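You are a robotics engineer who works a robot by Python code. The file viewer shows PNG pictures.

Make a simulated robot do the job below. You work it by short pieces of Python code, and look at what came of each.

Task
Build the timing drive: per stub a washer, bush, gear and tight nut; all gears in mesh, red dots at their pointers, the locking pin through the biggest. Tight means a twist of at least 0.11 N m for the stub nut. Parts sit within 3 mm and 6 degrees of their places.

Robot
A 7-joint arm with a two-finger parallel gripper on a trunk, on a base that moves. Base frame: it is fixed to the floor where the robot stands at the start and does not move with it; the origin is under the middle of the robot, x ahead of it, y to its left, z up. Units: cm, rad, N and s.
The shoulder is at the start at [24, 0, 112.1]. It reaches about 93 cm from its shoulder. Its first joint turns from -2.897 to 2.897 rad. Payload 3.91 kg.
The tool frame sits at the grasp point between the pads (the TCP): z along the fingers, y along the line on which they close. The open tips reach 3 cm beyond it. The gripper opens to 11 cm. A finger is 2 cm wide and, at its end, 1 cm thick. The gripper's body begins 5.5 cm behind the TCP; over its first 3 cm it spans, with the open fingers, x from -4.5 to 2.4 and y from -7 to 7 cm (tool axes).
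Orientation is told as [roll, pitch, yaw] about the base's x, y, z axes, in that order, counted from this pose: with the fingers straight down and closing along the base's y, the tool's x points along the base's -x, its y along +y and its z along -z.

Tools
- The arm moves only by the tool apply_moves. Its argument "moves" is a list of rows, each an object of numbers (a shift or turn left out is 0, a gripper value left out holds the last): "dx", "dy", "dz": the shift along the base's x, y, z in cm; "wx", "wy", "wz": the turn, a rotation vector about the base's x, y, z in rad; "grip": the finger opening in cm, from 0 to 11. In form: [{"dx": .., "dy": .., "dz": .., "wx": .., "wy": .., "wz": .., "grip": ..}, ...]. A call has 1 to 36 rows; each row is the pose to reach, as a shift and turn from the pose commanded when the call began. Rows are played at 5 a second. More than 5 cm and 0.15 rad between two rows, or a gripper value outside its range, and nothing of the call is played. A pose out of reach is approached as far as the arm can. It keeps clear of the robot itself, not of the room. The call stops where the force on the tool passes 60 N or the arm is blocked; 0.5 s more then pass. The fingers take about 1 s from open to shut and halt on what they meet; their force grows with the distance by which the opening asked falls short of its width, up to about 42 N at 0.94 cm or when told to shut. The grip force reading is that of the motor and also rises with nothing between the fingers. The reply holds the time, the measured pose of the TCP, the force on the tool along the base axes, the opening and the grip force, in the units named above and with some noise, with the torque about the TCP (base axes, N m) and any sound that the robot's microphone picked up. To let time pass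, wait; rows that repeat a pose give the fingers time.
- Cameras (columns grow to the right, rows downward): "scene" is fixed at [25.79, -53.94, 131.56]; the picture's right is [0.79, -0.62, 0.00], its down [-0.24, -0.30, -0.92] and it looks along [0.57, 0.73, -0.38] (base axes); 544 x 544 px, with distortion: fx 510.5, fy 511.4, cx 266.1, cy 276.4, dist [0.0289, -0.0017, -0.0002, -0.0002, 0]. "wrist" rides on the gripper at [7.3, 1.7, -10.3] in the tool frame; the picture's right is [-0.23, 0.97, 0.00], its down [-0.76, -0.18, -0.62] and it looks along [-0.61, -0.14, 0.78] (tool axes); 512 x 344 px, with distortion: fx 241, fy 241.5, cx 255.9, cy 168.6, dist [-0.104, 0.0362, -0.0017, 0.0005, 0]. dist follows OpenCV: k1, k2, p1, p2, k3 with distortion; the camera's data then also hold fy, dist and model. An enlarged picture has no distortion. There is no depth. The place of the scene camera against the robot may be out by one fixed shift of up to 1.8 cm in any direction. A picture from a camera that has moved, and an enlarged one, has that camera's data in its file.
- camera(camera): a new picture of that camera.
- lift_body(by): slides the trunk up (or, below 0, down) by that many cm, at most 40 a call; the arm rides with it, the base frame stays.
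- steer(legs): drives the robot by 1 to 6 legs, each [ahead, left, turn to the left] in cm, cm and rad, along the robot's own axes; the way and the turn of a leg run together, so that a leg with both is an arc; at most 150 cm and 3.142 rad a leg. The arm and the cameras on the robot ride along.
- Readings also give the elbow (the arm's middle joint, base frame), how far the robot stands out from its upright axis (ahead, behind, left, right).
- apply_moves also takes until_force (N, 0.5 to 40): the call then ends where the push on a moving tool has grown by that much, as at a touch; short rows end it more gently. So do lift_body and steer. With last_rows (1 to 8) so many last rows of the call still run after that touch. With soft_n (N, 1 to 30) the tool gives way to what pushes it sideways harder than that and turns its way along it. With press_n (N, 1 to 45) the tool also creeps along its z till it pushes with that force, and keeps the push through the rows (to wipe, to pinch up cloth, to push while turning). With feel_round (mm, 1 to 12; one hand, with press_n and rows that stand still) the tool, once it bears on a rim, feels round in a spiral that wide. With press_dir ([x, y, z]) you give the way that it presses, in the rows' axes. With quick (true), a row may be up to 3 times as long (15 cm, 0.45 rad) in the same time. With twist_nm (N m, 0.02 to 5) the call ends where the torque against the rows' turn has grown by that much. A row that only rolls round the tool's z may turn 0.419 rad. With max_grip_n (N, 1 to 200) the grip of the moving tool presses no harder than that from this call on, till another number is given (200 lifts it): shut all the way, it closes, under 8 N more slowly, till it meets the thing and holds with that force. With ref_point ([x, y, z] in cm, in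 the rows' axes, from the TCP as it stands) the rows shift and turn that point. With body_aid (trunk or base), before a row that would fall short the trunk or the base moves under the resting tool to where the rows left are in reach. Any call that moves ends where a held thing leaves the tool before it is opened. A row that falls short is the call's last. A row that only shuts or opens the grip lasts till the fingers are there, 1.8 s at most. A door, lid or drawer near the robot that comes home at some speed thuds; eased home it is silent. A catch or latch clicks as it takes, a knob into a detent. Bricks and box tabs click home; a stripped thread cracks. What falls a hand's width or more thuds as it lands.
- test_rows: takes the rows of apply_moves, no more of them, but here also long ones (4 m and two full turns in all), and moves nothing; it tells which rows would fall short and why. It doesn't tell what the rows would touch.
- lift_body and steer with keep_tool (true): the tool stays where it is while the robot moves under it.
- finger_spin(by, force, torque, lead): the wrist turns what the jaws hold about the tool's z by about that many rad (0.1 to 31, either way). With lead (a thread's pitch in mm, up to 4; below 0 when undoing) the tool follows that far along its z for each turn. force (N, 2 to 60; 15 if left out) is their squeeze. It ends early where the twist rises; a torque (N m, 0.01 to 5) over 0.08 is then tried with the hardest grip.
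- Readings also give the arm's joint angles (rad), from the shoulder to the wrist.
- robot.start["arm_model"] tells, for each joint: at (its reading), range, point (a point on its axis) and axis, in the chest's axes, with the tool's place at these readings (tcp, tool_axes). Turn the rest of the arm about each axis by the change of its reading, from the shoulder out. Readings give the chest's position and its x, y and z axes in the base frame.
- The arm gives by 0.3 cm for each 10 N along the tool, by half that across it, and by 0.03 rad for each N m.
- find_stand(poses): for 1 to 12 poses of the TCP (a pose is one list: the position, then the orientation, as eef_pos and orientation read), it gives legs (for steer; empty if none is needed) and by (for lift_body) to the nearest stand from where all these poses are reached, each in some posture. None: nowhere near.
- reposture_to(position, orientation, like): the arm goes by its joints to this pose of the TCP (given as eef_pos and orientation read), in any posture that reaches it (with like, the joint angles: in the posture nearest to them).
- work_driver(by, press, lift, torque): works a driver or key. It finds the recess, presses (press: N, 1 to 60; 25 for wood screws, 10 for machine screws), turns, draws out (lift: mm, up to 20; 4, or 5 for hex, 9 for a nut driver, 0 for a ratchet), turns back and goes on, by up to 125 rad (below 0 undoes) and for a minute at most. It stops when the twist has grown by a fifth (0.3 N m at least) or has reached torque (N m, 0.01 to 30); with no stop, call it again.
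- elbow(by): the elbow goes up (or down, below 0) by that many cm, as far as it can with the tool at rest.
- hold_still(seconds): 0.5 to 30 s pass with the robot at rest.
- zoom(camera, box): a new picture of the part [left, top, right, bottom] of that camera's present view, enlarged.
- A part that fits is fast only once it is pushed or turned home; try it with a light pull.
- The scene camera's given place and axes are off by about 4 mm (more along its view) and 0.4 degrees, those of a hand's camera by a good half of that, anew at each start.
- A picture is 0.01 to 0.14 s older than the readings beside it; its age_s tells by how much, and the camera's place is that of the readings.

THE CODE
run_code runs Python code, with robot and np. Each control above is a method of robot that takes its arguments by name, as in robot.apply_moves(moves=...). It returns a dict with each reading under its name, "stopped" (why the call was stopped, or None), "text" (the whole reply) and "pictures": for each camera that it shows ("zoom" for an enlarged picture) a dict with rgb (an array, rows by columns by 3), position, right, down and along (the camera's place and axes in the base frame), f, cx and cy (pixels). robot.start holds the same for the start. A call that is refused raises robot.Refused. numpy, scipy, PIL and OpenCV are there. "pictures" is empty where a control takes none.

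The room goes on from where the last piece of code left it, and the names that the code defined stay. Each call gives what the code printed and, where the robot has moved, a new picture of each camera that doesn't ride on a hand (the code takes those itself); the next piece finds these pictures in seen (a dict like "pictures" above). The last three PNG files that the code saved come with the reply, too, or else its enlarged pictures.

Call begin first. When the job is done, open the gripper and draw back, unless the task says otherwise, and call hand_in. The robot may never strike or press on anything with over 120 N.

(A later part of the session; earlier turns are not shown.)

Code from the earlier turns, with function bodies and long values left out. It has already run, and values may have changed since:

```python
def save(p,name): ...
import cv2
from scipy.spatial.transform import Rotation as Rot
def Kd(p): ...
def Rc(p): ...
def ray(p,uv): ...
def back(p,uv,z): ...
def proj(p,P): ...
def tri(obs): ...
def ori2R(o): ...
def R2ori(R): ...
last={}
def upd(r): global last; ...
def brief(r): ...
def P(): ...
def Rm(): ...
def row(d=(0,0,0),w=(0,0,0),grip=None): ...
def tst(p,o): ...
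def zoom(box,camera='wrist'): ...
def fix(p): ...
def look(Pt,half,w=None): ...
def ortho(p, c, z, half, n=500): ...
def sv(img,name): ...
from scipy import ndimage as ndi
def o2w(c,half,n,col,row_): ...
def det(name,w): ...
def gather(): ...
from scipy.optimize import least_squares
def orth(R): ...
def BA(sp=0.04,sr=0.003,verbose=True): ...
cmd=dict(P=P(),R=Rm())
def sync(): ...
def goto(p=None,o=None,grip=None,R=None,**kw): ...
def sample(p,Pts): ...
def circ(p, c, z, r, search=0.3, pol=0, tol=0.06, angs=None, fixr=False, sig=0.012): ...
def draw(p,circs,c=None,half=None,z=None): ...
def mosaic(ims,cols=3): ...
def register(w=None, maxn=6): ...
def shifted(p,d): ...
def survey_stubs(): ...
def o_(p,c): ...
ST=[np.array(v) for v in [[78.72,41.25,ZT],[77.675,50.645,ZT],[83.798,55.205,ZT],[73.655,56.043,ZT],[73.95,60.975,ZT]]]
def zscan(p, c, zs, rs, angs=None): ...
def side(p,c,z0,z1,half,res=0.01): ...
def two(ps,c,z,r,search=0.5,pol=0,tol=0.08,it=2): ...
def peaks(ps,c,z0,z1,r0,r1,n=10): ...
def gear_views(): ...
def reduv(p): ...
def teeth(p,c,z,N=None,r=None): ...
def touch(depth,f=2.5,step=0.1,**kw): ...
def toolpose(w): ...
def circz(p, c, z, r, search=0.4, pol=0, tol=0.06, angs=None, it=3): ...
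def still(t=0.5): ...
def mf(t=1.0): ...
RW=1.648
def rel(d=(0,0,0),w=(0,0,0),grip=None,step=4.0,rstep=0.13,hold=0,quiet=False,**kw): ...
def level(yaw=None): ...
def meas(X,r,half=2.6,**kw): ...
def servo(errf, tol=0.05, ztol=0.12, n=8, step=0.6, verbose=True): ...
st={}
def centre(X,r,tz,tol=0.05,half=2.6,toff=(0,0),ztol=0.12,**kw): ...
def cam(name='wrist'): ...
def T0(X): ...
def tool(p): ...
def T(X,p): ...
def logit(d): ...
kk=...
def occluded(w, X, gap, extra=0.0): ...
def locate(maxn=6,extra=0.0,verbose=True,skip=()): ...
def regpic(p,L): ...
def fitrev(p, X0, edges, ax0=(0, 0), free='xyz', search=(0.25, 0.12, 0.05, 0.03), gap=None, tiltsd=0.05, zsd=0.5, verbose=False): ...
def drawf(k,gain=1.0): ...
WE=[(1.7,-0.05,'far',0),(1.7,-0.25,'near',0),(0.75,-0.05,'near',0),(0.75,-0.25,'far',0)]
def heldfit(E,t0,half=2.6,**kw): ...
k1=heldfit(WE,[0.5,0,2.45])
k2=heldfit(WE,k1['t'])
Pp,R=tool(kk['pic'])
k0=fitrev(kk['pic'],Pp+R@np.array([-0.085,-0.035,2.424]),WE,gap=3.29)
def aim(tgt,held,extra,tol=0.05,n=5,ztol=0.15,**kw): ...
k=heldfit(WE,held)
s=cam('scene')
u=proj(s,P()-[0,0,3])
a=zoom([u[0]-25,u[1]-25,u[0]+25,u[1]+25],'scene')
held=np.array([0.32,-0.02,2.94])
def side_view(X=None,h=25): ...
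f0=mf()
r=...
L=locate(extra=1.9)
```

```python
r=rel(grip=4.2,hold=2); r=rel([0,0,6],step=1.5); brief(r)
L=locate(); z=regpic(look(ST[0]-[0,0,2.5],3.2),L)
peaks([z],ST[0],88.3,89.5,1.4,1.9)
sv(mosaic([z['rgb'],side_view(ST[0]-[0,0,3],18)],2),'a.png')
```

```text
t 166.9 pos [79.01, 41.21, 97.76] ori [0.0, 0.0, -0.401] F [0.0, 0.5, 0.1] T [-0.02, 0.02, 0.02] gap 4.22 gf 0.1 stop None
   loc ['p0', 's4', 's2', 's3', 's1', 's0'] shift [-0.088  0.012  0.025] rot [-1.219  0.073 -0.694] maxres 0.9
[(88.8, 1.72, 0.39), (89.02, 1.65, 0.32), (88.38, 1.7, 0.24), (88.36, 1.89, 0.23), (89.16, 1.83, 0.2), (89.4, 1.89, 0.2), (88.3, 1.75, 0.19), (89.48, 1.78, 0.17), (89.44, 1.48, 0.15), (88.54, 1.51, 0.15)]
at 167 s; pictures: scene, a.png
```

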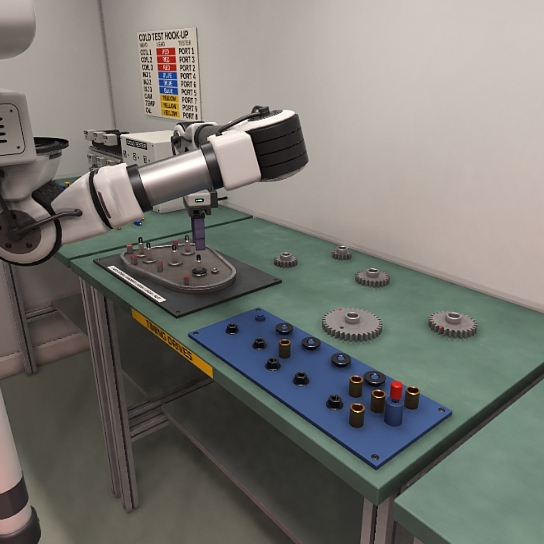

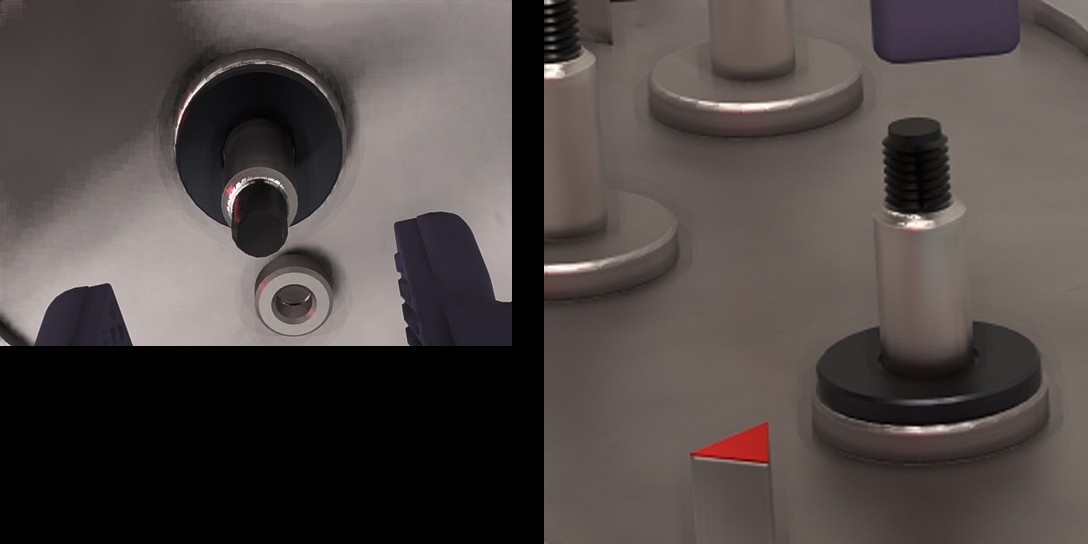

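```python
def smooth(p=None,yaw=None,o=None,v=2.2,rv=0.08,hold=2,grip=None,**kw):
    d=np.zeros(3) if p is None else np.array(p,float)-cmd['P']
    if yaw is not None: o=[0,0,yaw]
    w=np.zeros(3) if o is None else Rot.from_matrix(ori2R(o)@cmd['R'].T).as_rotvec()
    n=int(min(36-hold,max(3,np.ceil(np.linalg.norm(d)/v),np.ceil(np.linalg.norm(w)/rv))))
    f=0.5-0.5*np.cos(np.pi*np.arange(1,n+1)/n)
    assert np.linalg.norm(d)*np.diff(np.r_[0,f]).max()<4.95 and np.linalg.norm(w)*np.diff(np.r_[0,f]).max()<0.149
    rows=[row(d*a,w*a,grip) for a in f]; rows+=[rows[-1]]*hold
    r=upd(robot.apply_moves(moves=rows,**kw))
    cmd['P']=cmd['P']+d; cmd['R']=Rot.from_rotvec(w).as_matrix()@cmd['R']
    if r['stopped']: print('STOPPED',r['stopped']); sync(); raise RuntimeError('stopped')
    if np.linalg.norm(cmd['P']-P())>0.7: print('OFF',cmd['P'],P(),r['text']); sync(); raise RuntimeError('off')
    return r
def resync():
    # bring the tracked command in line with the mean of both pose readings
    w=cam(); Pp,R=tool(w); cmd['P']=(Pp+P())/2; cmd['R']=orth(R+Rm())
def centre(X,r,tz,tol=0.05,half=2.6,toff=(0,-0.03),ztol=0.12,n=6,minl=0.4,**kw):
    st['X']=np.array(X,float)
    def f():
        k=meas(st['X'],r,half,**kw); st['k']=k; assert k is not None and k['inl']>minl,k and k['inl']
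        st['X']=k['X']
        return Rm()@(T(k['X'],k['pic'])-np.array([toff[0],toff[1],tz]))
    servo(f,tol,ztol,n=n); return st['k']
def heldw(t0,r=RW,half=2.6,search=0.5,**kw):
    w=fix(cam()); Pp,R=tool(w); X=Pp+R@np.array(t0); z=look(X,half,w); k=circz(z,X,X[2],r,search=search,**kw)
    k['t']=T(k['X'],z); print('   held',k['t'],'inl',round(k['inl'],2),'gap',last['finger_gap'],last['gripper_force']); return k
resync()
WP=[np.array(v) for v in ([77.65,16.6,87.88],[77.9,9.5,87.88],[78.1,2.6,87.88],[78.3,-4.3,87.88],[78.5,-11.3,87.88])]
def pick_washer(j,yaw=-1.57):
    smooth([WP[j][0],WP[j][1],98.5],yaw,grip=4.6,v=3); smooth([WP[j][0],WP[j][1],91.8],v=1.5)
    k=centre(WP[j],RW,3.5,tol=0.1,ztol=0.3); k=centre(k['X'],RW,2.25)
    r=rel(grip=2.5,hold=3,max_grip_n=20); brief(r)
    k1=heldw([0,0,2.25]); rel([0,0,1.5],step=0.3); smooth(cmd['P']+[0,0,6.5],v=1.5); k2=heldw(k1['t']); return k1,k2
k1,k2=pick_washer(1)
smooth([ST[1][0],ST[1][1],98.5],yaw=-0.8); k3=heldw(k2['t'])
sv(mosaic([draw(k['pic'],[k]) for k in (k1,k2,k3)]),'a.png')
```

```text
err [-0.085  0.169 -0.406]
   err [-0.024  0.102  0.017]
   err [-0.021  0.104 -1.232]
   err [ 0.023 -0.054  0.004]
   err [ 0.017 -0.045 -0.011]
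t 176.5 pos [77.82, 9.63, 90.18] ori [0.0, 0.002, -1.566] F [0.4, 0.2, 0.1] T [-0.03, 0.0, 0.01] gap 3.3 gf 20.2 stop None
   held [ 0.024 -0.033  2.272] inl 0.82 gap 3.3 20.2
   held [ 0.03  -0.033  2.258] inl 0.78 gap 3.3 19.9
   held [ 0.056 -0.027  2.202] inl 0.8 gap 3.3 20.3
at 184 s; pictures: scene, a.png
```

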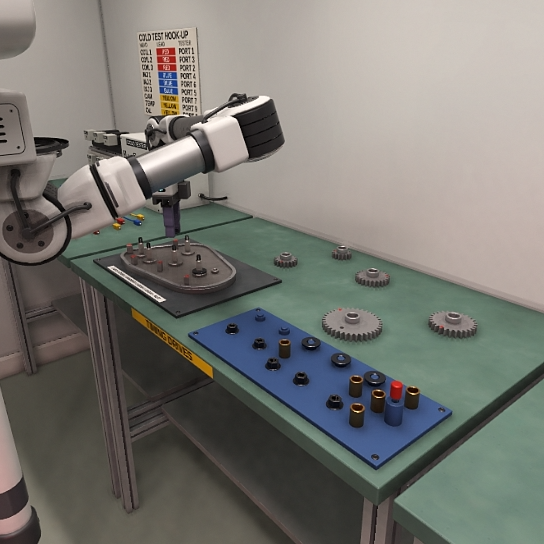

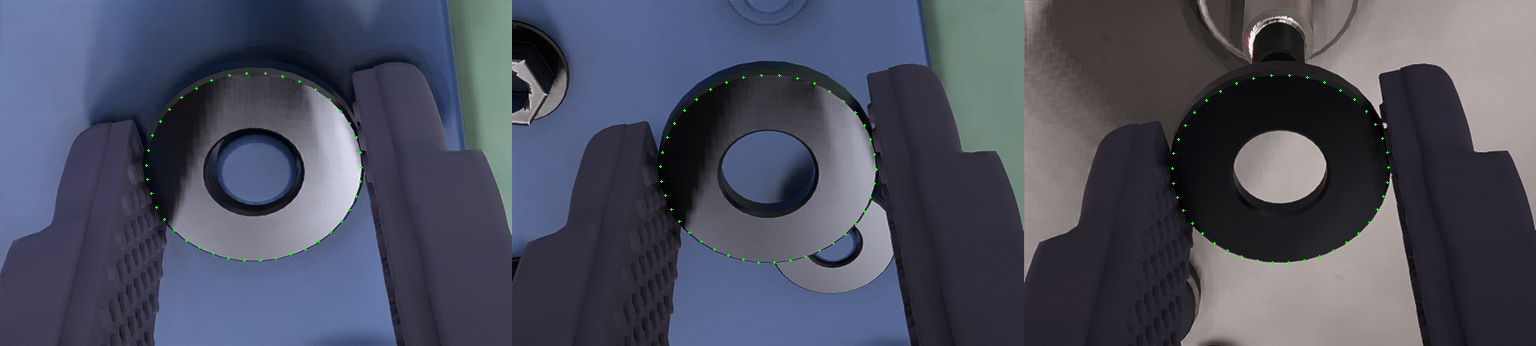

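```python
def place_washer(i,held):
    smooth([ST[i][0],ST[i][1],93.7+held[2]],v=1.0)
    aim(np.r_[ST[i][:2],93.6],held,1.9,tol=0.08)
    f0=mf()
    r=rel([0,0,-1.3],step=0.25,until_force=3)
    assert not r['stopped']
    aim(np.r_[ST[i][:2],92.3],held,1.9,tol=0.05,ztol=0.2)
    r=rel([0,0,-3.5],step=0.15,until_force=3,quiet=True); brief(r); print(mf()-f0)
    L=locate(extra=1.9); Xw=L['P']+L['R']@held; print('washer top at',Xw,'tips',L['P'][2]-3)
    a=look(P()-[0,0,2.5],2.6)['rgb']
    assert Xw[2]<89.6
    r=rel(grip=4.1,hold=3); r=smooth(cmd['P']+[0,0,7],v=1.2)
    return [a,look(ST[i]-[0,0,2.5],3.2)['rgb'],side_view(ST[i]-[0,0,3],18)]
ims=place_washer(1,(k2['t']+k3['t'])/2); sv(mosaic(ims),'a.png')
```

```text
err [ 0.027  0.125 -0.063]
   err [ 0.002 -0.045  0.037]
   err [-0.012 -0.032 -0.078]
t 189.8 pos [77.76, 50.63, 93.93] ori [0.0, 0.0, -0.798] F [0.0, -0.5, 0.2] T [-0.02, -0.01, -0.01] gap 3.3 gf 19.5 stop stopped in row 7: the force on the tool changed by as much as was asked; the commanded pose now lies on the row's line, as far along as the tool got
[ 0.05 -0.56  0.38]
   loc ['p1', 'p4', 's6', 's5', 's0', 's1'] shift [-0.001 -0.064 -0.054] rot [ 0.423  1.284 -0.853] maxres 0.7
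washer top at [77.714 50.653 91.686] tips 90.9163115795777
Traceback (most recent call last):
  File "code41", line 15, in <module>
    ims=place_washer(1,(k2['t']+k3['t'])/2); sv(mosaic(ims),'a.png')
  File "code41", line 12, in place_washer
    assert Xw[2]<89.6
           ^^^^^^^^^^
AssertionError
at 191 s; pictures: scene, 719_zoom.png, 720_zoom.png, 722_zoom.png
```

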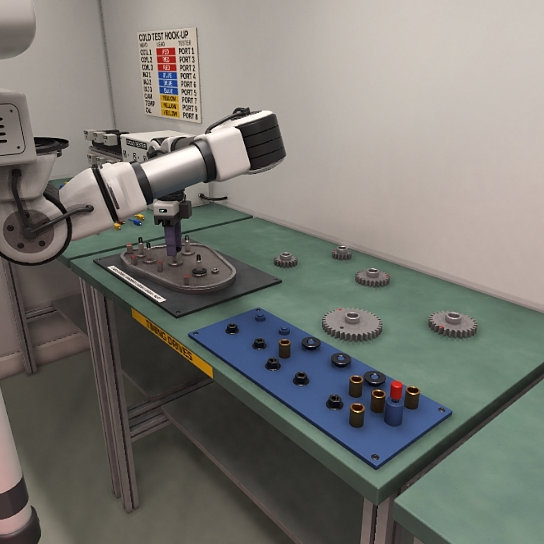

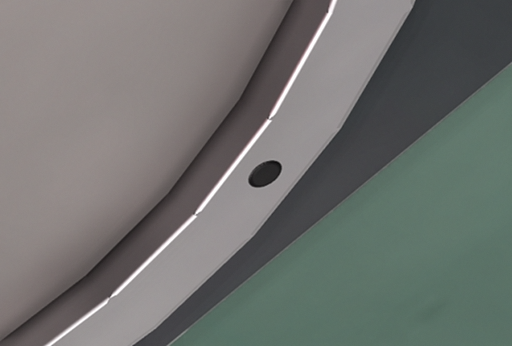

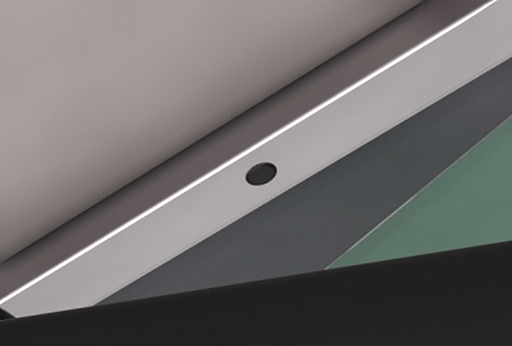

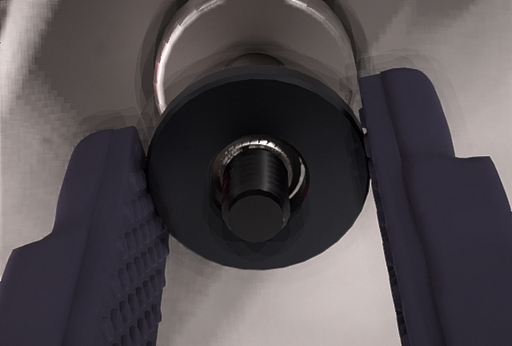

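```python
k=heldw(k3['t']); L=locate(extra=1.9); print(L['f'](k['X'])-ST[1])
z=look(P()-[0,0,2.3],1.4)
sv(mosaic([np.clip(draw(k['pic'],[k])*1.0*2,0,255).astype(np.uint8),np.clip(z['rgb']*2.0,0,255).astype(np.uint8),side_view(h=16)]),'a.png')
```

```text
held [ 0.054 -0.024  2.207] inl 0.81 gap 3.3 20.2
   loc ['p1', 'p4', 's6', 's5', 's0', 's1'] shift [-0.001 -0.064 -0.054] rot [ 0.429  1.267 -0.852] maxres 0.7
[ 0.035  0.019 -1.011]
at 191 s; pictures: a.png
```

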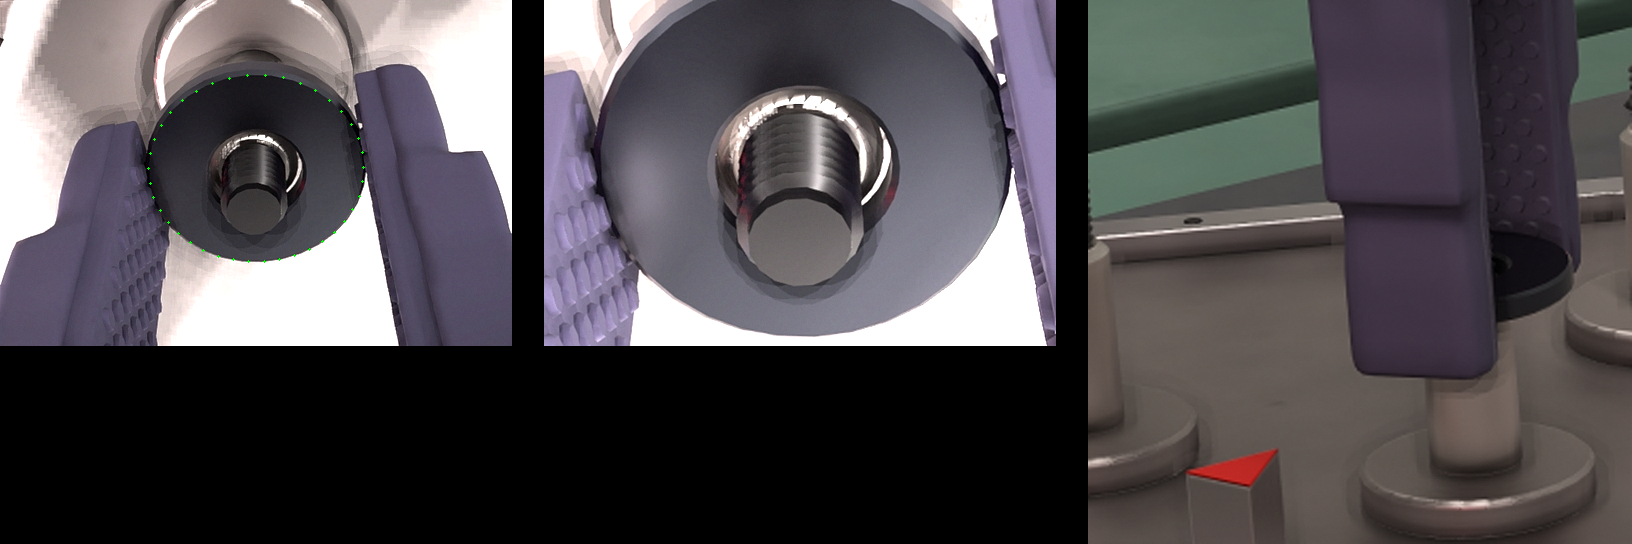

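```python
held=k['t']
rel([-0.04,-0.025,0],hold=1)
r=rel([0,0,-2.8],step=0.14,until_force=6,quiet=True); brief(r); print(mf())
L=locate(extra=1.9); Xw=L['P']+L['R']@held; print('washer top at',Xw,'tips',L['P'][2]-3)
sv(mosaic([look(P()-[0,0,2.5],2.6)['rgb'],side_view(h=16)],2),'a.png')
```

```text
t 195.7 pos [77.81, 50.62, 91.61] ori [0.0, 0.0, -0.798] F [0.7, -0.1, 0.0] T [-0.04, -0.02, 0.03] gap 3.3 gf 20.0 stop stopped in row 20: the force on the tool changed by as much as was asked; the commanded pose now lies on the row's line, as far along as the tool got
[ 1.67 -1.4   0.1 ]
   loc ['p1', 'p4', 's6', 's5', 's0', 's4'] shift [ 0.039 -0.024  0.065] rot [ 0.387 -0.369 -1.281] maxres 0.6
washer top at [77.678 50.633 89.447] tips 88.6547539159053
at 197 s; pictures: scene, a.png
```

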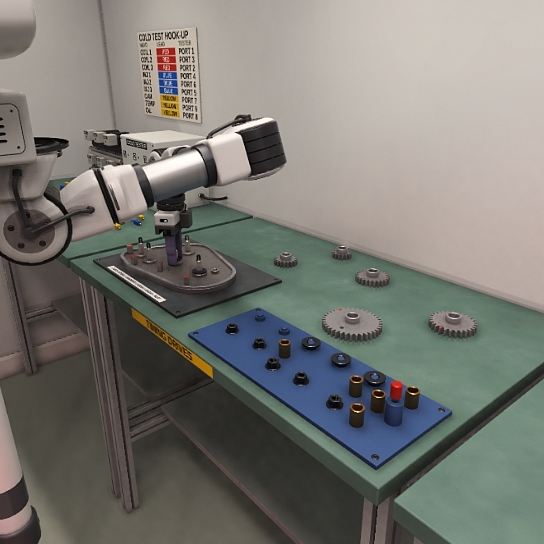

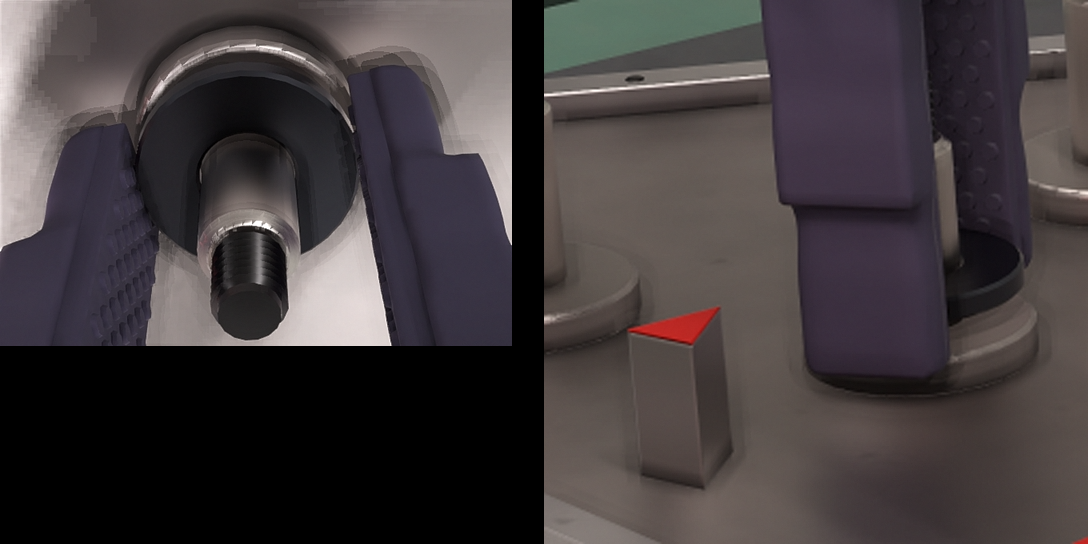

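```python
r=rel(grip=4.1,hold=3); r=smooth(cmd['P']+[0,0,7],v=1.2)
ims=[look(ST[1]-[0,0,2.5],3.2)['rgb'],side_view(ST[1]-[0,0,3],18)]
def place_washer(i,held):
    smooth([ST[i][0],ST[i][1],93.7+held[2]],v=1.0)
    aim(np.r_[ST[i][:2],93.6],held,1.9,tol=0.08)
    r=rel([0,0,-1.4],step=0.25,until_force=3)
    assert not r['stopped']
    e=aim(np.r_[ST[i][:2],92.2],held,1.9,tol=0.03,ztol=0.2)
    dz=88.68-(st['L']['P'][2]-3)
    r=rel([0,0,dz],step=0.15,until_force=6,quiet=True); brief(r); print(mf())
    L=locate(extra=1.9); Xw=L['P']+L['R']@held; print('washer top at',Xw,'tips',L['P'][2]-3)
    a=look(P()-[0,0,2.5],2.6)['rgb']; sv(a,'c.png')
    assert Xw[2]<89.7
    r=rel(grip=4.0,hold=3); r=smooth(cmd['P']+[0,0,7],v=1.2); resync()
    return [a,look(ST[i]-[0,0,2.5],3.2)['rgb'],side_view(ST[i]-[0,0,3],18)]
resync()
k1,k2=pick_washer(2)
smooth([ST[2][0],ST[2][1],98.5],yaw=-1.0); k3=heldw(k2['t'])
sv(mosaic(ims+[draw(k3['pic'],[k3])]),'a.png')
assert np.linalg.norm(k3['t']-k2['t'])<0.15
ims=place_washer(2,(k2['t']+k3['t'])/2); sv(mosaic(ims),'b.png')
```

```text
err [-0.008 -0.08  -0.484]
   err [-0.016  0.071  0.047]
   err [-0.017  0.073 -1.204]
   err [ 0.002 -0.067 -0.038]
   err [0.065 0.013 0.06 ]
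   err [ 0.065  0.011 -0.045]
t 210.5 pos [78.11, 2.51, 90.08] ori [-0.002, 0.002, -1.571] F [-1.0, 0.2, 0.4] T [0.02, 0.03, -0.01] gap 3.28 gf 19.8 stop None
   held [ 0.001 -0.034  2.31 ] inl 0.88 gap 3.28 19.8
   held [ 0.001 -0.034  2.317] inl 0.78 gap 3.28 19.4
   held [ 0.003 -0.035  2.294] inl 0.77 gap 3.28 20.1
   err [ 0.096  0.004 -0.134]
   err [-0.048 -0.003 -0.027]
   err [-0.087 -0.005 -0.033]
   err [ 0.053  0.01  -0.03 ]
   err [0.049 0.008 0.083]
   err [-0.009 -0.074 -0.015]
   err [-0.034  0.076 -0.01 ]
t 229.3 pos [83.89, 55.2, 91.5] ori [0.0, 0.004, -1.004] F [0.4, 0.5, 0.0] T [0.02, -0.02, 0.01] gap 3.28 gf 20.6 stop None
[-0.05 -0.24 -0.14]
   loc ['p4', 's0', 'p1', 's6', 's5'] shift [ 0.039 -0.073 -0.002] rot [-2.432 -0.38   0.799] maxres 0.7
washer top at [83.823 55.137 89.355] tips 88.66069652185062
at 233 s; pictures: scene, a.png, c.png, b.png
```

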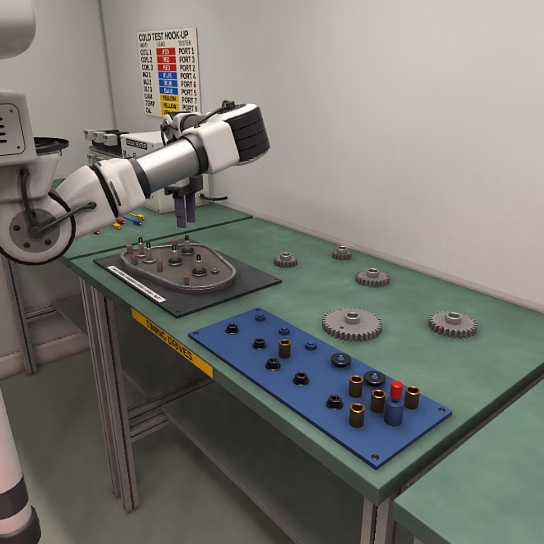

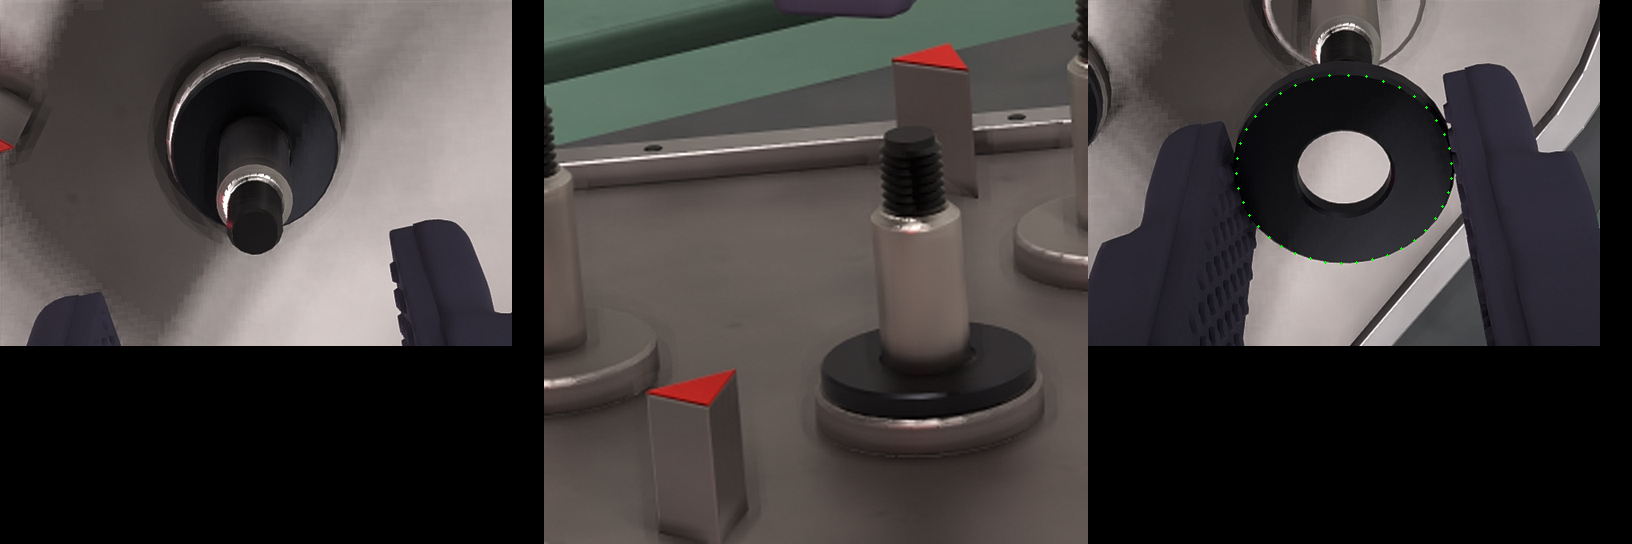

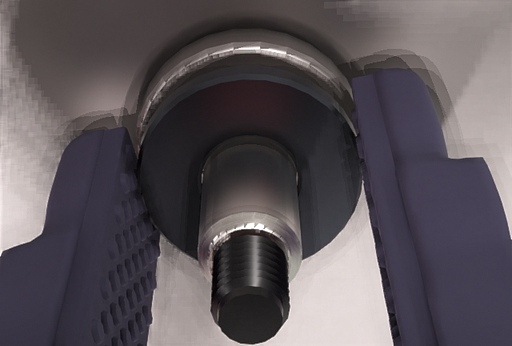

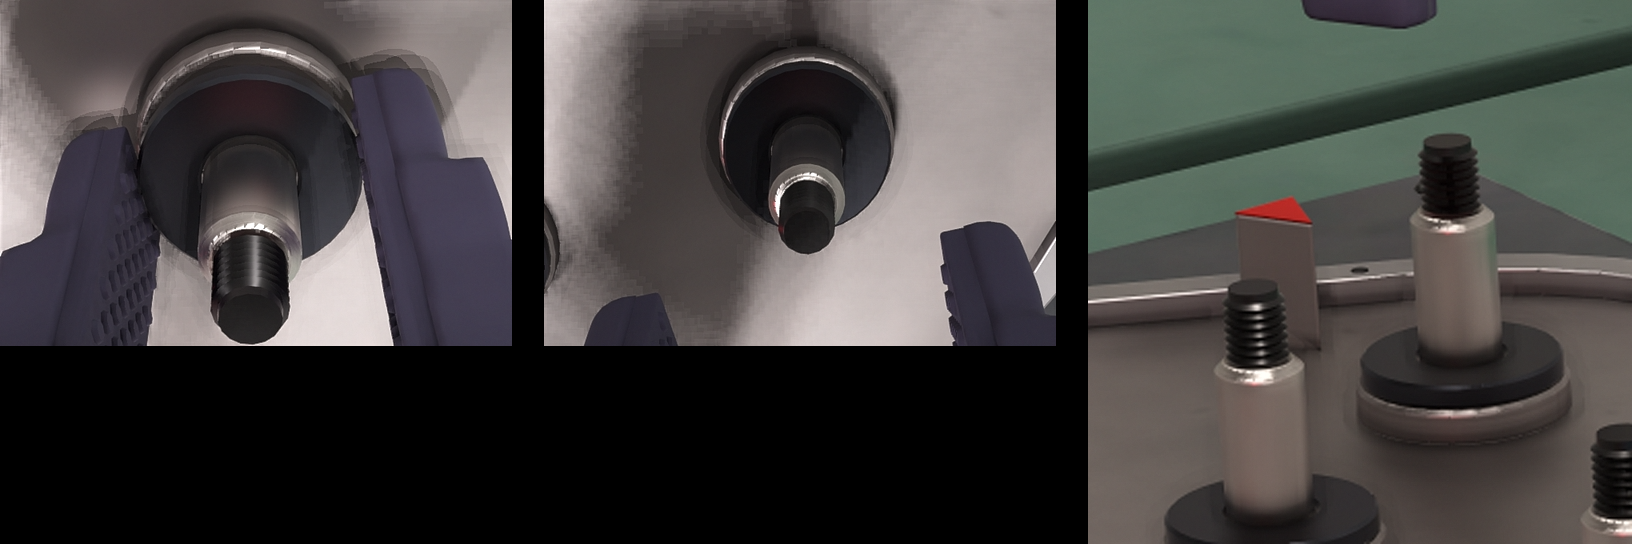

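```python
k1,k2=pick_washer(3)
smooth([ST[3][0],ST[3][1],98.5],yaw=-0.8); k3=heldw(k2['t'])
assert np.linalg.norm(k3['t']-k2['t'])<0.15
ims=place_washer(3,(k2['t']+k3['t'])/2); sv(mosaic(ims),'a.png')
print(tst([78.5,-11.3,90.1],[0,0,-0.85]))
```

```text
err [-0.019 -0.203 -0.428]
   err [ 0.036  0.017 -0.01 ]
   err [ 0.036  0.013 -1.262]
   err [ 0.016  0.039 -0.04 ]
t 243.2 pos [78.31, -4.34, 90.08] ori [0.001, -0.002, -1.567] F [-0.6, 0.5, 0.3] T [0.01, 0.02, 0.04] gap 3.3 gf 20.2 stop None
   held [ 0.035 -0.032  2.287] inl 0.82 gap 3.3 20.2
   held [ 0.023 -0.033  2.31 ] inl 0.77 gap 3.3 19.3
   held [ 0.055 -0.023  2.236] inl 0.82 gap 3.3 20.0
   err [ 0.144 -0.032 -0.184]
   err [-0.08   0.008  0.006]
   err [-0.108  0.01   0.025]
   err [0.042 0.019 0.031]
   err [-0.024 -0.06   0.036]
   err [ 0.036  0.016 -0.053]
t 261.8 pos [73.77, 55.95, 91.58] ori [0.005, -0.004, -0.799] F [0.0, -0.4, -0.5] T [-0.01, 0.01, -0.03] gap 3.3 gf 20.0 stop None
[ 0.33 -0.03  0.05]
   loc ['p2', 's7', 's10', 'p4', 's6'] shift [-0.007 -0.109  0.033] rot [-1.64  -1.973  0.409] maxres 0.9
washer top at [73.678 56.016 89.381] tips 88.65378475933882
every row is in reach
at 266 s; pictures: scene, c.png, a.png
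```

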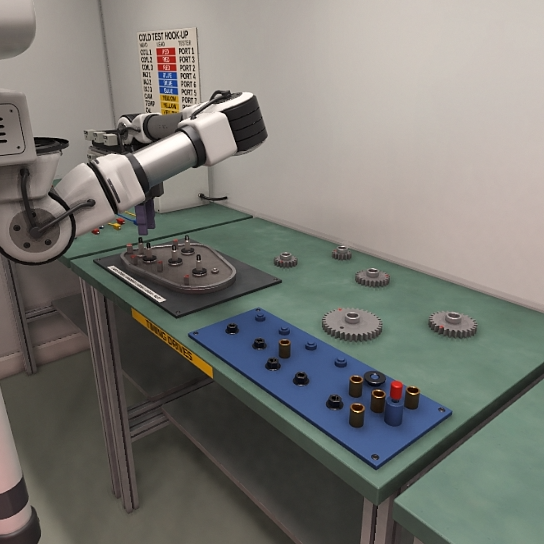

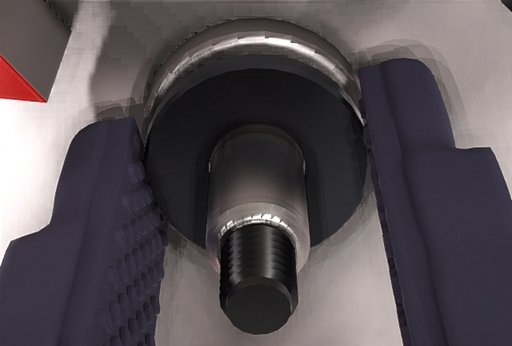

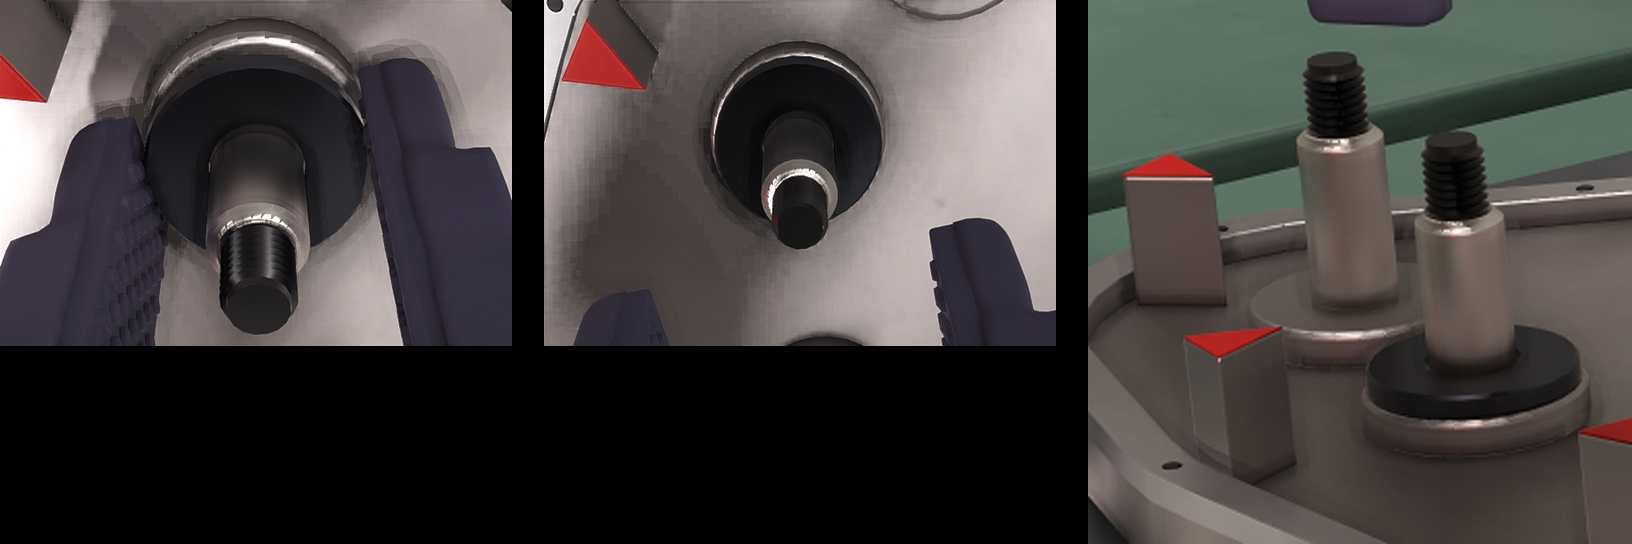

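```python
k1,k2=pick_washer(4,yaw=-0.85)
smooth([ST[4][0],ST[4][1],98.5],yaw=-1.25); k3=heldw(k2['t'])
assert np.linalg.norm(k3['t']-k2['t'])<0.15
ims=place_washer(4,(k2['t']+k3['t'])/2); sv(mosaic(ims),'a.png')
```

```text
err [ 0.126 -0.074 -0.436]
   err [-0.052 -0.088  0.013]
   err [-0.053 -0.09  -1.24 ]
   err [ 0.006  0.038 -0.029]
t 276.5 pos [78.64, -11.39, 90.2] ori [-0.001, 0.0, -0.846] F [0.3, 0.0, 0.8] T [0.02, -0.01, -0.01] gap 3.25 gf 20.4 stop None
   held [ 0.043 -0.022  2.252] inl 0.74 gap 3.25 20.4
   held [ 0.041 -0.025  2.26 ] inl 0.69 gap 3.25 20.2
   held [-0.016 -0.038  2.374] inl 0.7 gap 3.25 20.2
   err [ 0.059 -0.067 -0.163]
   err [-0.01  -0.001 -0.06 ]
   err [ 0.01   0.069 -0.041]
   err [ 0.01  -0.073 -0.01 ]
   err [ 0.006  0.051 -0.001]
   err [-0.06  -0.03   0.004]
   err [0.001 0.055 0.009]
t 297.1 pos [73.9, 60.89, 91.6] ori [-0.002, 0.001, -1.248] F [-0.8, 0.5, 0.1] T [0.02, 0.0, 0.04] gap 3.25 gf 20.5 stop None
[ 0.13 -0.21 -0.21]
   loc ['p3', 's9', 's8', 's10', 'p4', 's7'] shift [0.066 0.033 0.019] rot [-1.428  0.334 -1.802] maxres 2.1
washer top at [73.939 60.929 89.361] tips 88.67777540186357
at 301 s; pictures: scene, c.png, a.png
```

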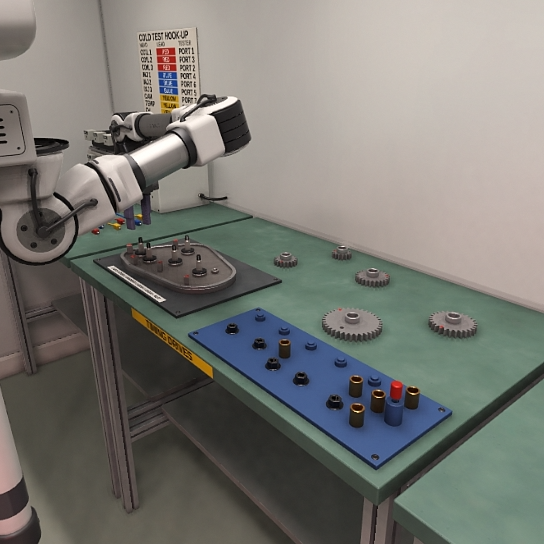

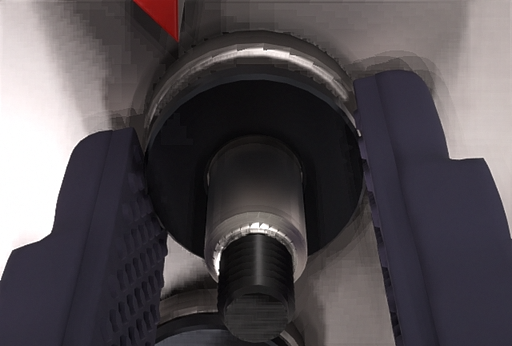

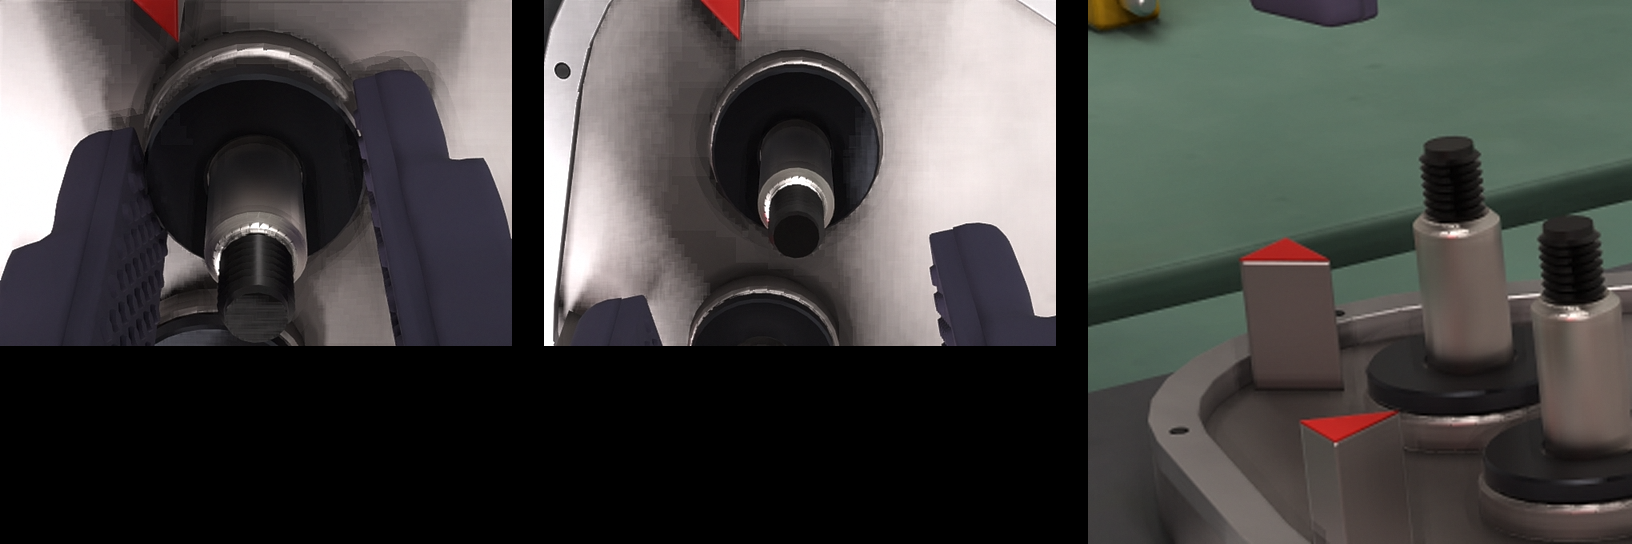

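```python
BP=[np.array(v) for v in ([72.85,3.5,89.35],[74.15,-11.35,89.35],[73.94,-15.75,89.35],[69.3,-15.9,89.35],[78.4,-17.8,89.35])]
RB=0.94
smooth([76,10,101],yaw=-1.57,v=3); smooth([74,-14,101],v=2.5); print(last['joint angles'],last['elbow'])
w=fix(cam()); ims=[]
for j in range(1,5):
    z=look(BP[j]-[0,0,1],2.6,w); k=circz(z,BP[j],89.35,RB,search=0.7,pol=-1); print(j,k['X'],k['inl']); BP[j]=k['X']; ims.append(draw(z,[k]))
zp1=look([73.8,-19,91],4,w); ims.append(zp1['rgb'])
smooth([76,-19,101],yaw=-2.4,v=2); print(last['joint angles'])
w2=fix(cam()); zp2=look([73.8,-19,91],4,w2); ims.append(zp2['rgb'])
sv(mosaic(ims),'a.png')
sv(side_view([73.8,-19.3,90],40),'b.png')
```

```text
[1.752, 1.717, -1.442, 1.831, -1.396, 1.655, -1.48] [37.81, -13.58, 117.94]
1 [ 74.16  -11.414  89.325] 1.0
2 [ 73.96  -15.806  89.385] 1.0
3 [ 69.278 -16.102  89.403] 0.825
4 [ 78.424 -18.239  89.393] 0.5
[1.689, 1.756, -1.506, 1.63, -1.381, 1.621, -0.794]
at 311 s; pictures: scene, a.png, b.png
```

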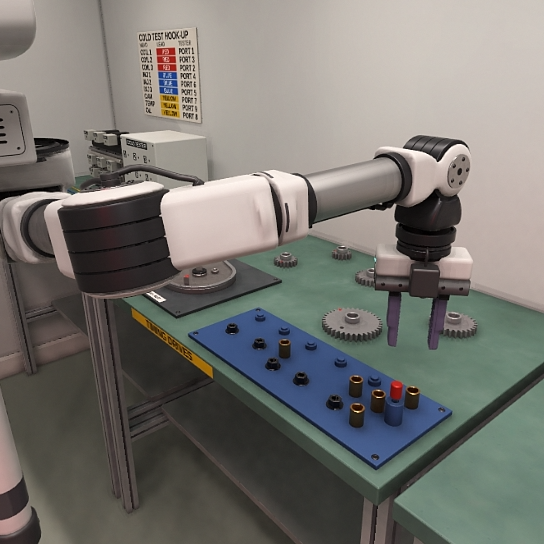

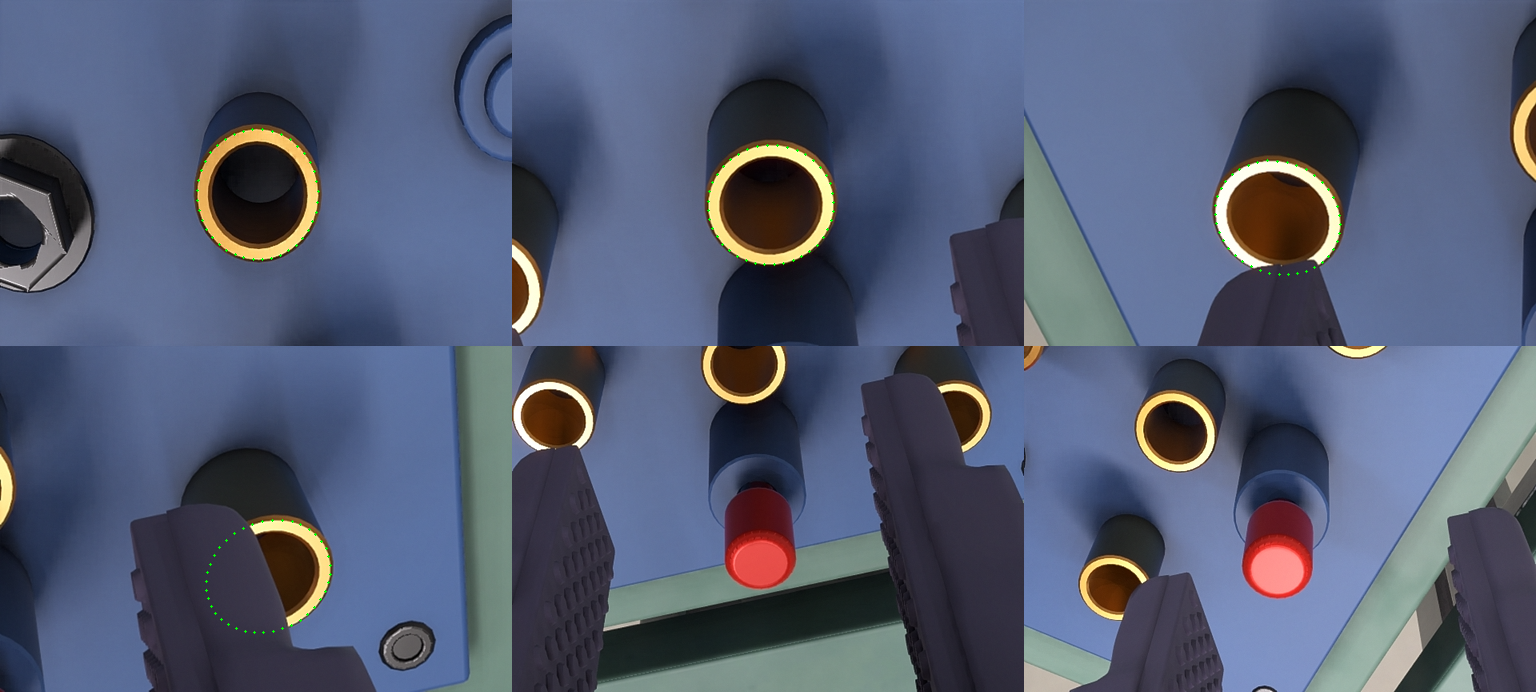

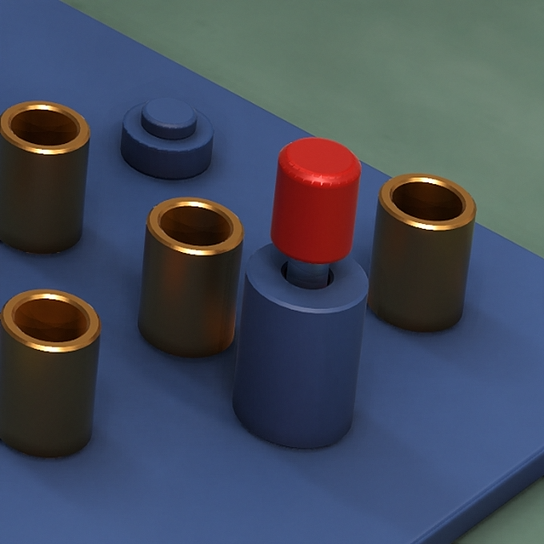

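```python
PIN,e=tri([(zp1,[760-512,563-346]),(zp2,[1278-1024,571-346])]); print(PIN,e)
NP=[np.array(v) for v in ([70.4,16.2,87.9],[71.1,8.5,87.9],[69.0,2.1,87.9],[70.1,-3.9,87.9],[69.96,-11.25,87.9])]
def clear(c,yaw,gap,obst,th=1.0):
    a=yaw+np.pi/2; u=np.array([np.cos(a),np.sin(a)]); v=np.array([-u[1],u[0]]); m=99
    for (x_,y_,r_) in obst:
        d=np.array([x_,y_])-c[:2]; ra=abs(d@u); la=abs(d@v)
        dx=max(gap/2-ra,ra-gap/2-th,0); dy=max(la-1.0,0); m=min(m,np.hypot(dx,dy)-r_)
    return m
def tray_obst(skipB=(),skipN=()):
    return [(b[0],b[1],1.0) for j,b in enumerate(BP) if j not in skipB]+[(b[0],b[1],1.3) for j,b in enumerate(NP) if j not in skipN]+[(b[0],b[1],1.15) for b in WP]+[(PIN[0],PIN[1],1.3)]
order=[0,1,3,4,2]; done=[]
for j in order:
    done.append(j); print(j,[(round(float(y),1),round(float(clear(BP[j],y,3.2,tray_obst(done),1.5)),1)) for y in np.arange(-3.1,-0.4,0.3)])
def pick_bush(j,yaw,tz=1.3):
    smooth([BP[j][0],BP[j][1],99],yaw,grip=3.2,v=3); smooth([BP[j][0],BP[j][1],93.2],v=1.5)
    k=centre(BP[j],RB,3.7,tol=0.1,ztol=0.3,half=2.0,search=0.7,pol=-1)
    r=rel([0,0,-(3.7-tz)+0.1],step=0.4,until_force=4); assert not r['stopped']
    k=centre(k['X'],RB,tz,half=2.0,pol=-1)
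    r=rel(grip=1.0,hold=4,max_grip_n=20); brief(r)
    k1=heldw([0,0,tz],RB,2.0,pol=-1); rel([0,0,1.5],step=0.3); smooth([cmd['P'][0],cmd['P'][1],99.5],v=1.5); k2=heldw(k1['t'],RB,2.0,pol=-1); return k1,k2
k1,k2=pick_bush(0,-2.5)
smooth([ST[0][0],ST[0][1],99.5],yaw=-0.9); k3=heldw(k2['t'],RB,2.0,pol=-1)
sv(mosaic([draw(k['pic'],[k]) for k in (k1,k2,k3)]),'a.png')
```

```text
[ 73.51  -19.116  92.651] [0.1, 0.1]
0 [(-3.1, 0.7), (-2.8, 0.9), (-2.5, 0.7), (-2.2, 1.0), (-1.9, 0.3), (-1.6, -0.4), (-1.3, -0.3), (-1.0, -0.4), (-0.7, -0.2), (-0.4, 0.7)]
1 [(-3.1, 0.3), (-2.8, 0.2), (-2.5, 0.8), (-2.2, 0.1), (-1.9, -0.4), (-1.6, -0.2), (-1.3, -0.4), (-1.0, 0.1), (-0.7, 0.7), (-0.4, 0.2)]
3 [(-3.1, 0.4), (-2.8, 0.5), (-2.5, 0.6), (-2.2, 0.8), (-1.9, 0.5), (-1.6, 0.6), (-1.3, 0.5), (-1.0, 0.6), (-0.7, 0.6), (-0.4, 0.4)]
4 [(-3.1, 2.4), (-2.8, 1.5), (-2.5, 0.9), (-2.2, 0.9), (-1.9, 0.6), (-1.6, 0.5), (-1.3, 0.6), (-1.0, 0.5), (-0.7, 1.0), (-0.4, 1.9)]
2 [(-3.1, -1.1), (-2.8, -0.8), (-2.5, 0.0), (-2.2, 0.6), (-1.9, 1.2), (-1.6, 1.3), (-1.3, 0.8), (-1.0, 0.2), (-0.7, -0.5), (-0.4, -1.2)]
   err [-0.142 -0.151 -0.013]
   err [-0.014  0.017 -0.037]
   err [ 0.086 -0.072 -0.173]
   err [-0.015 -0.006  0.015]
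t 319.2 pos [72.75, 3.51, 90.67] ori [0.006, 0.002, -2.502] F [-0.5, -0.1, -0.1] T [-0.03, 0.0, -0.02] gap 1.91 gf 19.8 stop None
   held [-0.025 -0.024  1.29 ] inl 0.53 gap 1.91 19.8
   held [-0.035 -0.022  1.315] inl 0.6 gap 1.91 20.4
   held [-0.043 -0.027  1.336] inl 0.55 gap 1.91 19.9
at 327 s; pictures: scene, a.png
```

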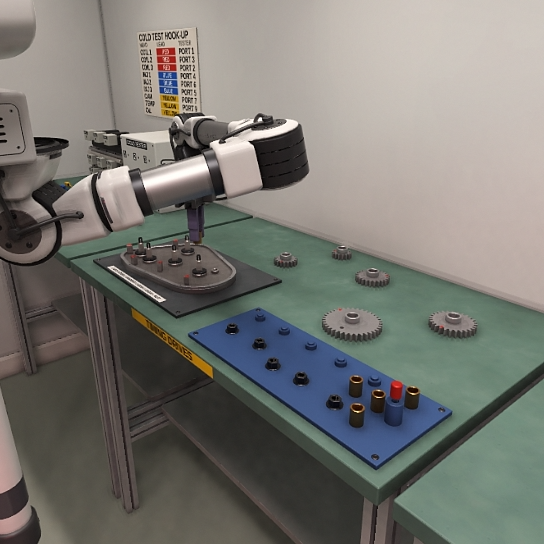

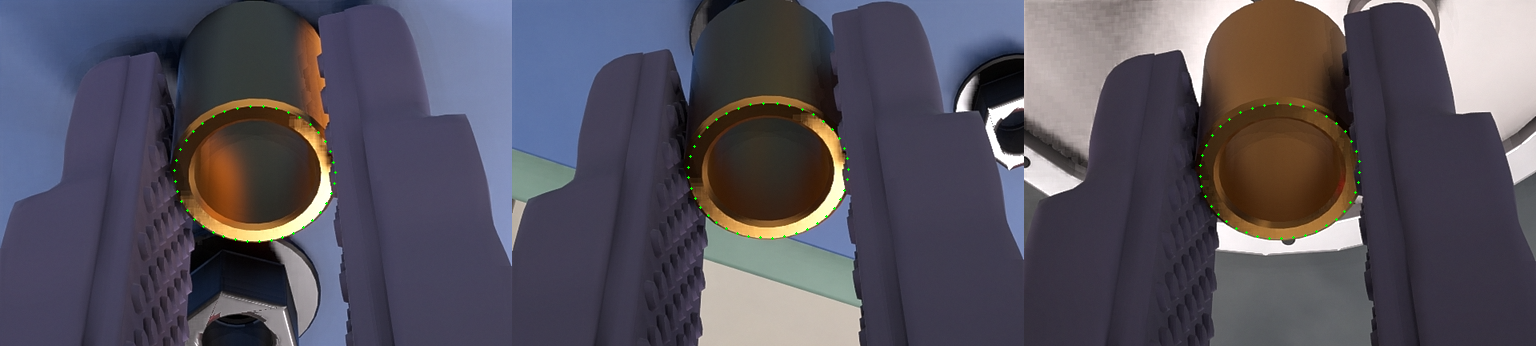

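```python
def bottom(t,r,L_,half=2.0):
    w=fix(cam()); Pp,R=tool(w); X=Pp+R@(np.array(t)+[0,0,L_]); z=look(X,half,w)
    v=w['position']-X; a0=np.arctan2(v[1],v[0])
    k=circ(z,X,X[2],r,search=0.12,tol=0.05,angs=a0+np.linspace(-1.2,1.0,60),fixr=True); k['t']=T(k['c'],z); print('   bottom',k['t'],round(k['inl'],2)); return k
kb=bottom(k3['t'],1.0,2.6)
held=(k1['t']+k2['t']+k3['t'])/3+[0,0,2.65]
smooth([ST[0][0],ST[0][1],93.3+held[2]],v=1.0)
aim(np.r_[ST[0][:2],93.1],held,1.2,tol=0.08)
f0=mf()
r=rel([0,0,-1.3],step=0.25,until_force=3); assert not r['stopped']
e=aim(np.r_[ST[0][:2],91.85],held,1.2,tol=0.03,ztol=0.15)
sv(mosaic([draw(kb['pic'],[kb]),look(P()-[0,0,2.5],2.6)['rgb'],side_view(h=16)]),'a.png')
```

```text
bottom [-0.03  -0.032  3.936] 0.93
   err [ 0.023 -0.127 -0.226]
   err [-0.007  0.022 -0.018]
   err [ 0.05  -0.031  0.052]
   err [-0.02   0.024 -0.039]
at 332 s; pictures: scene, a.png
```

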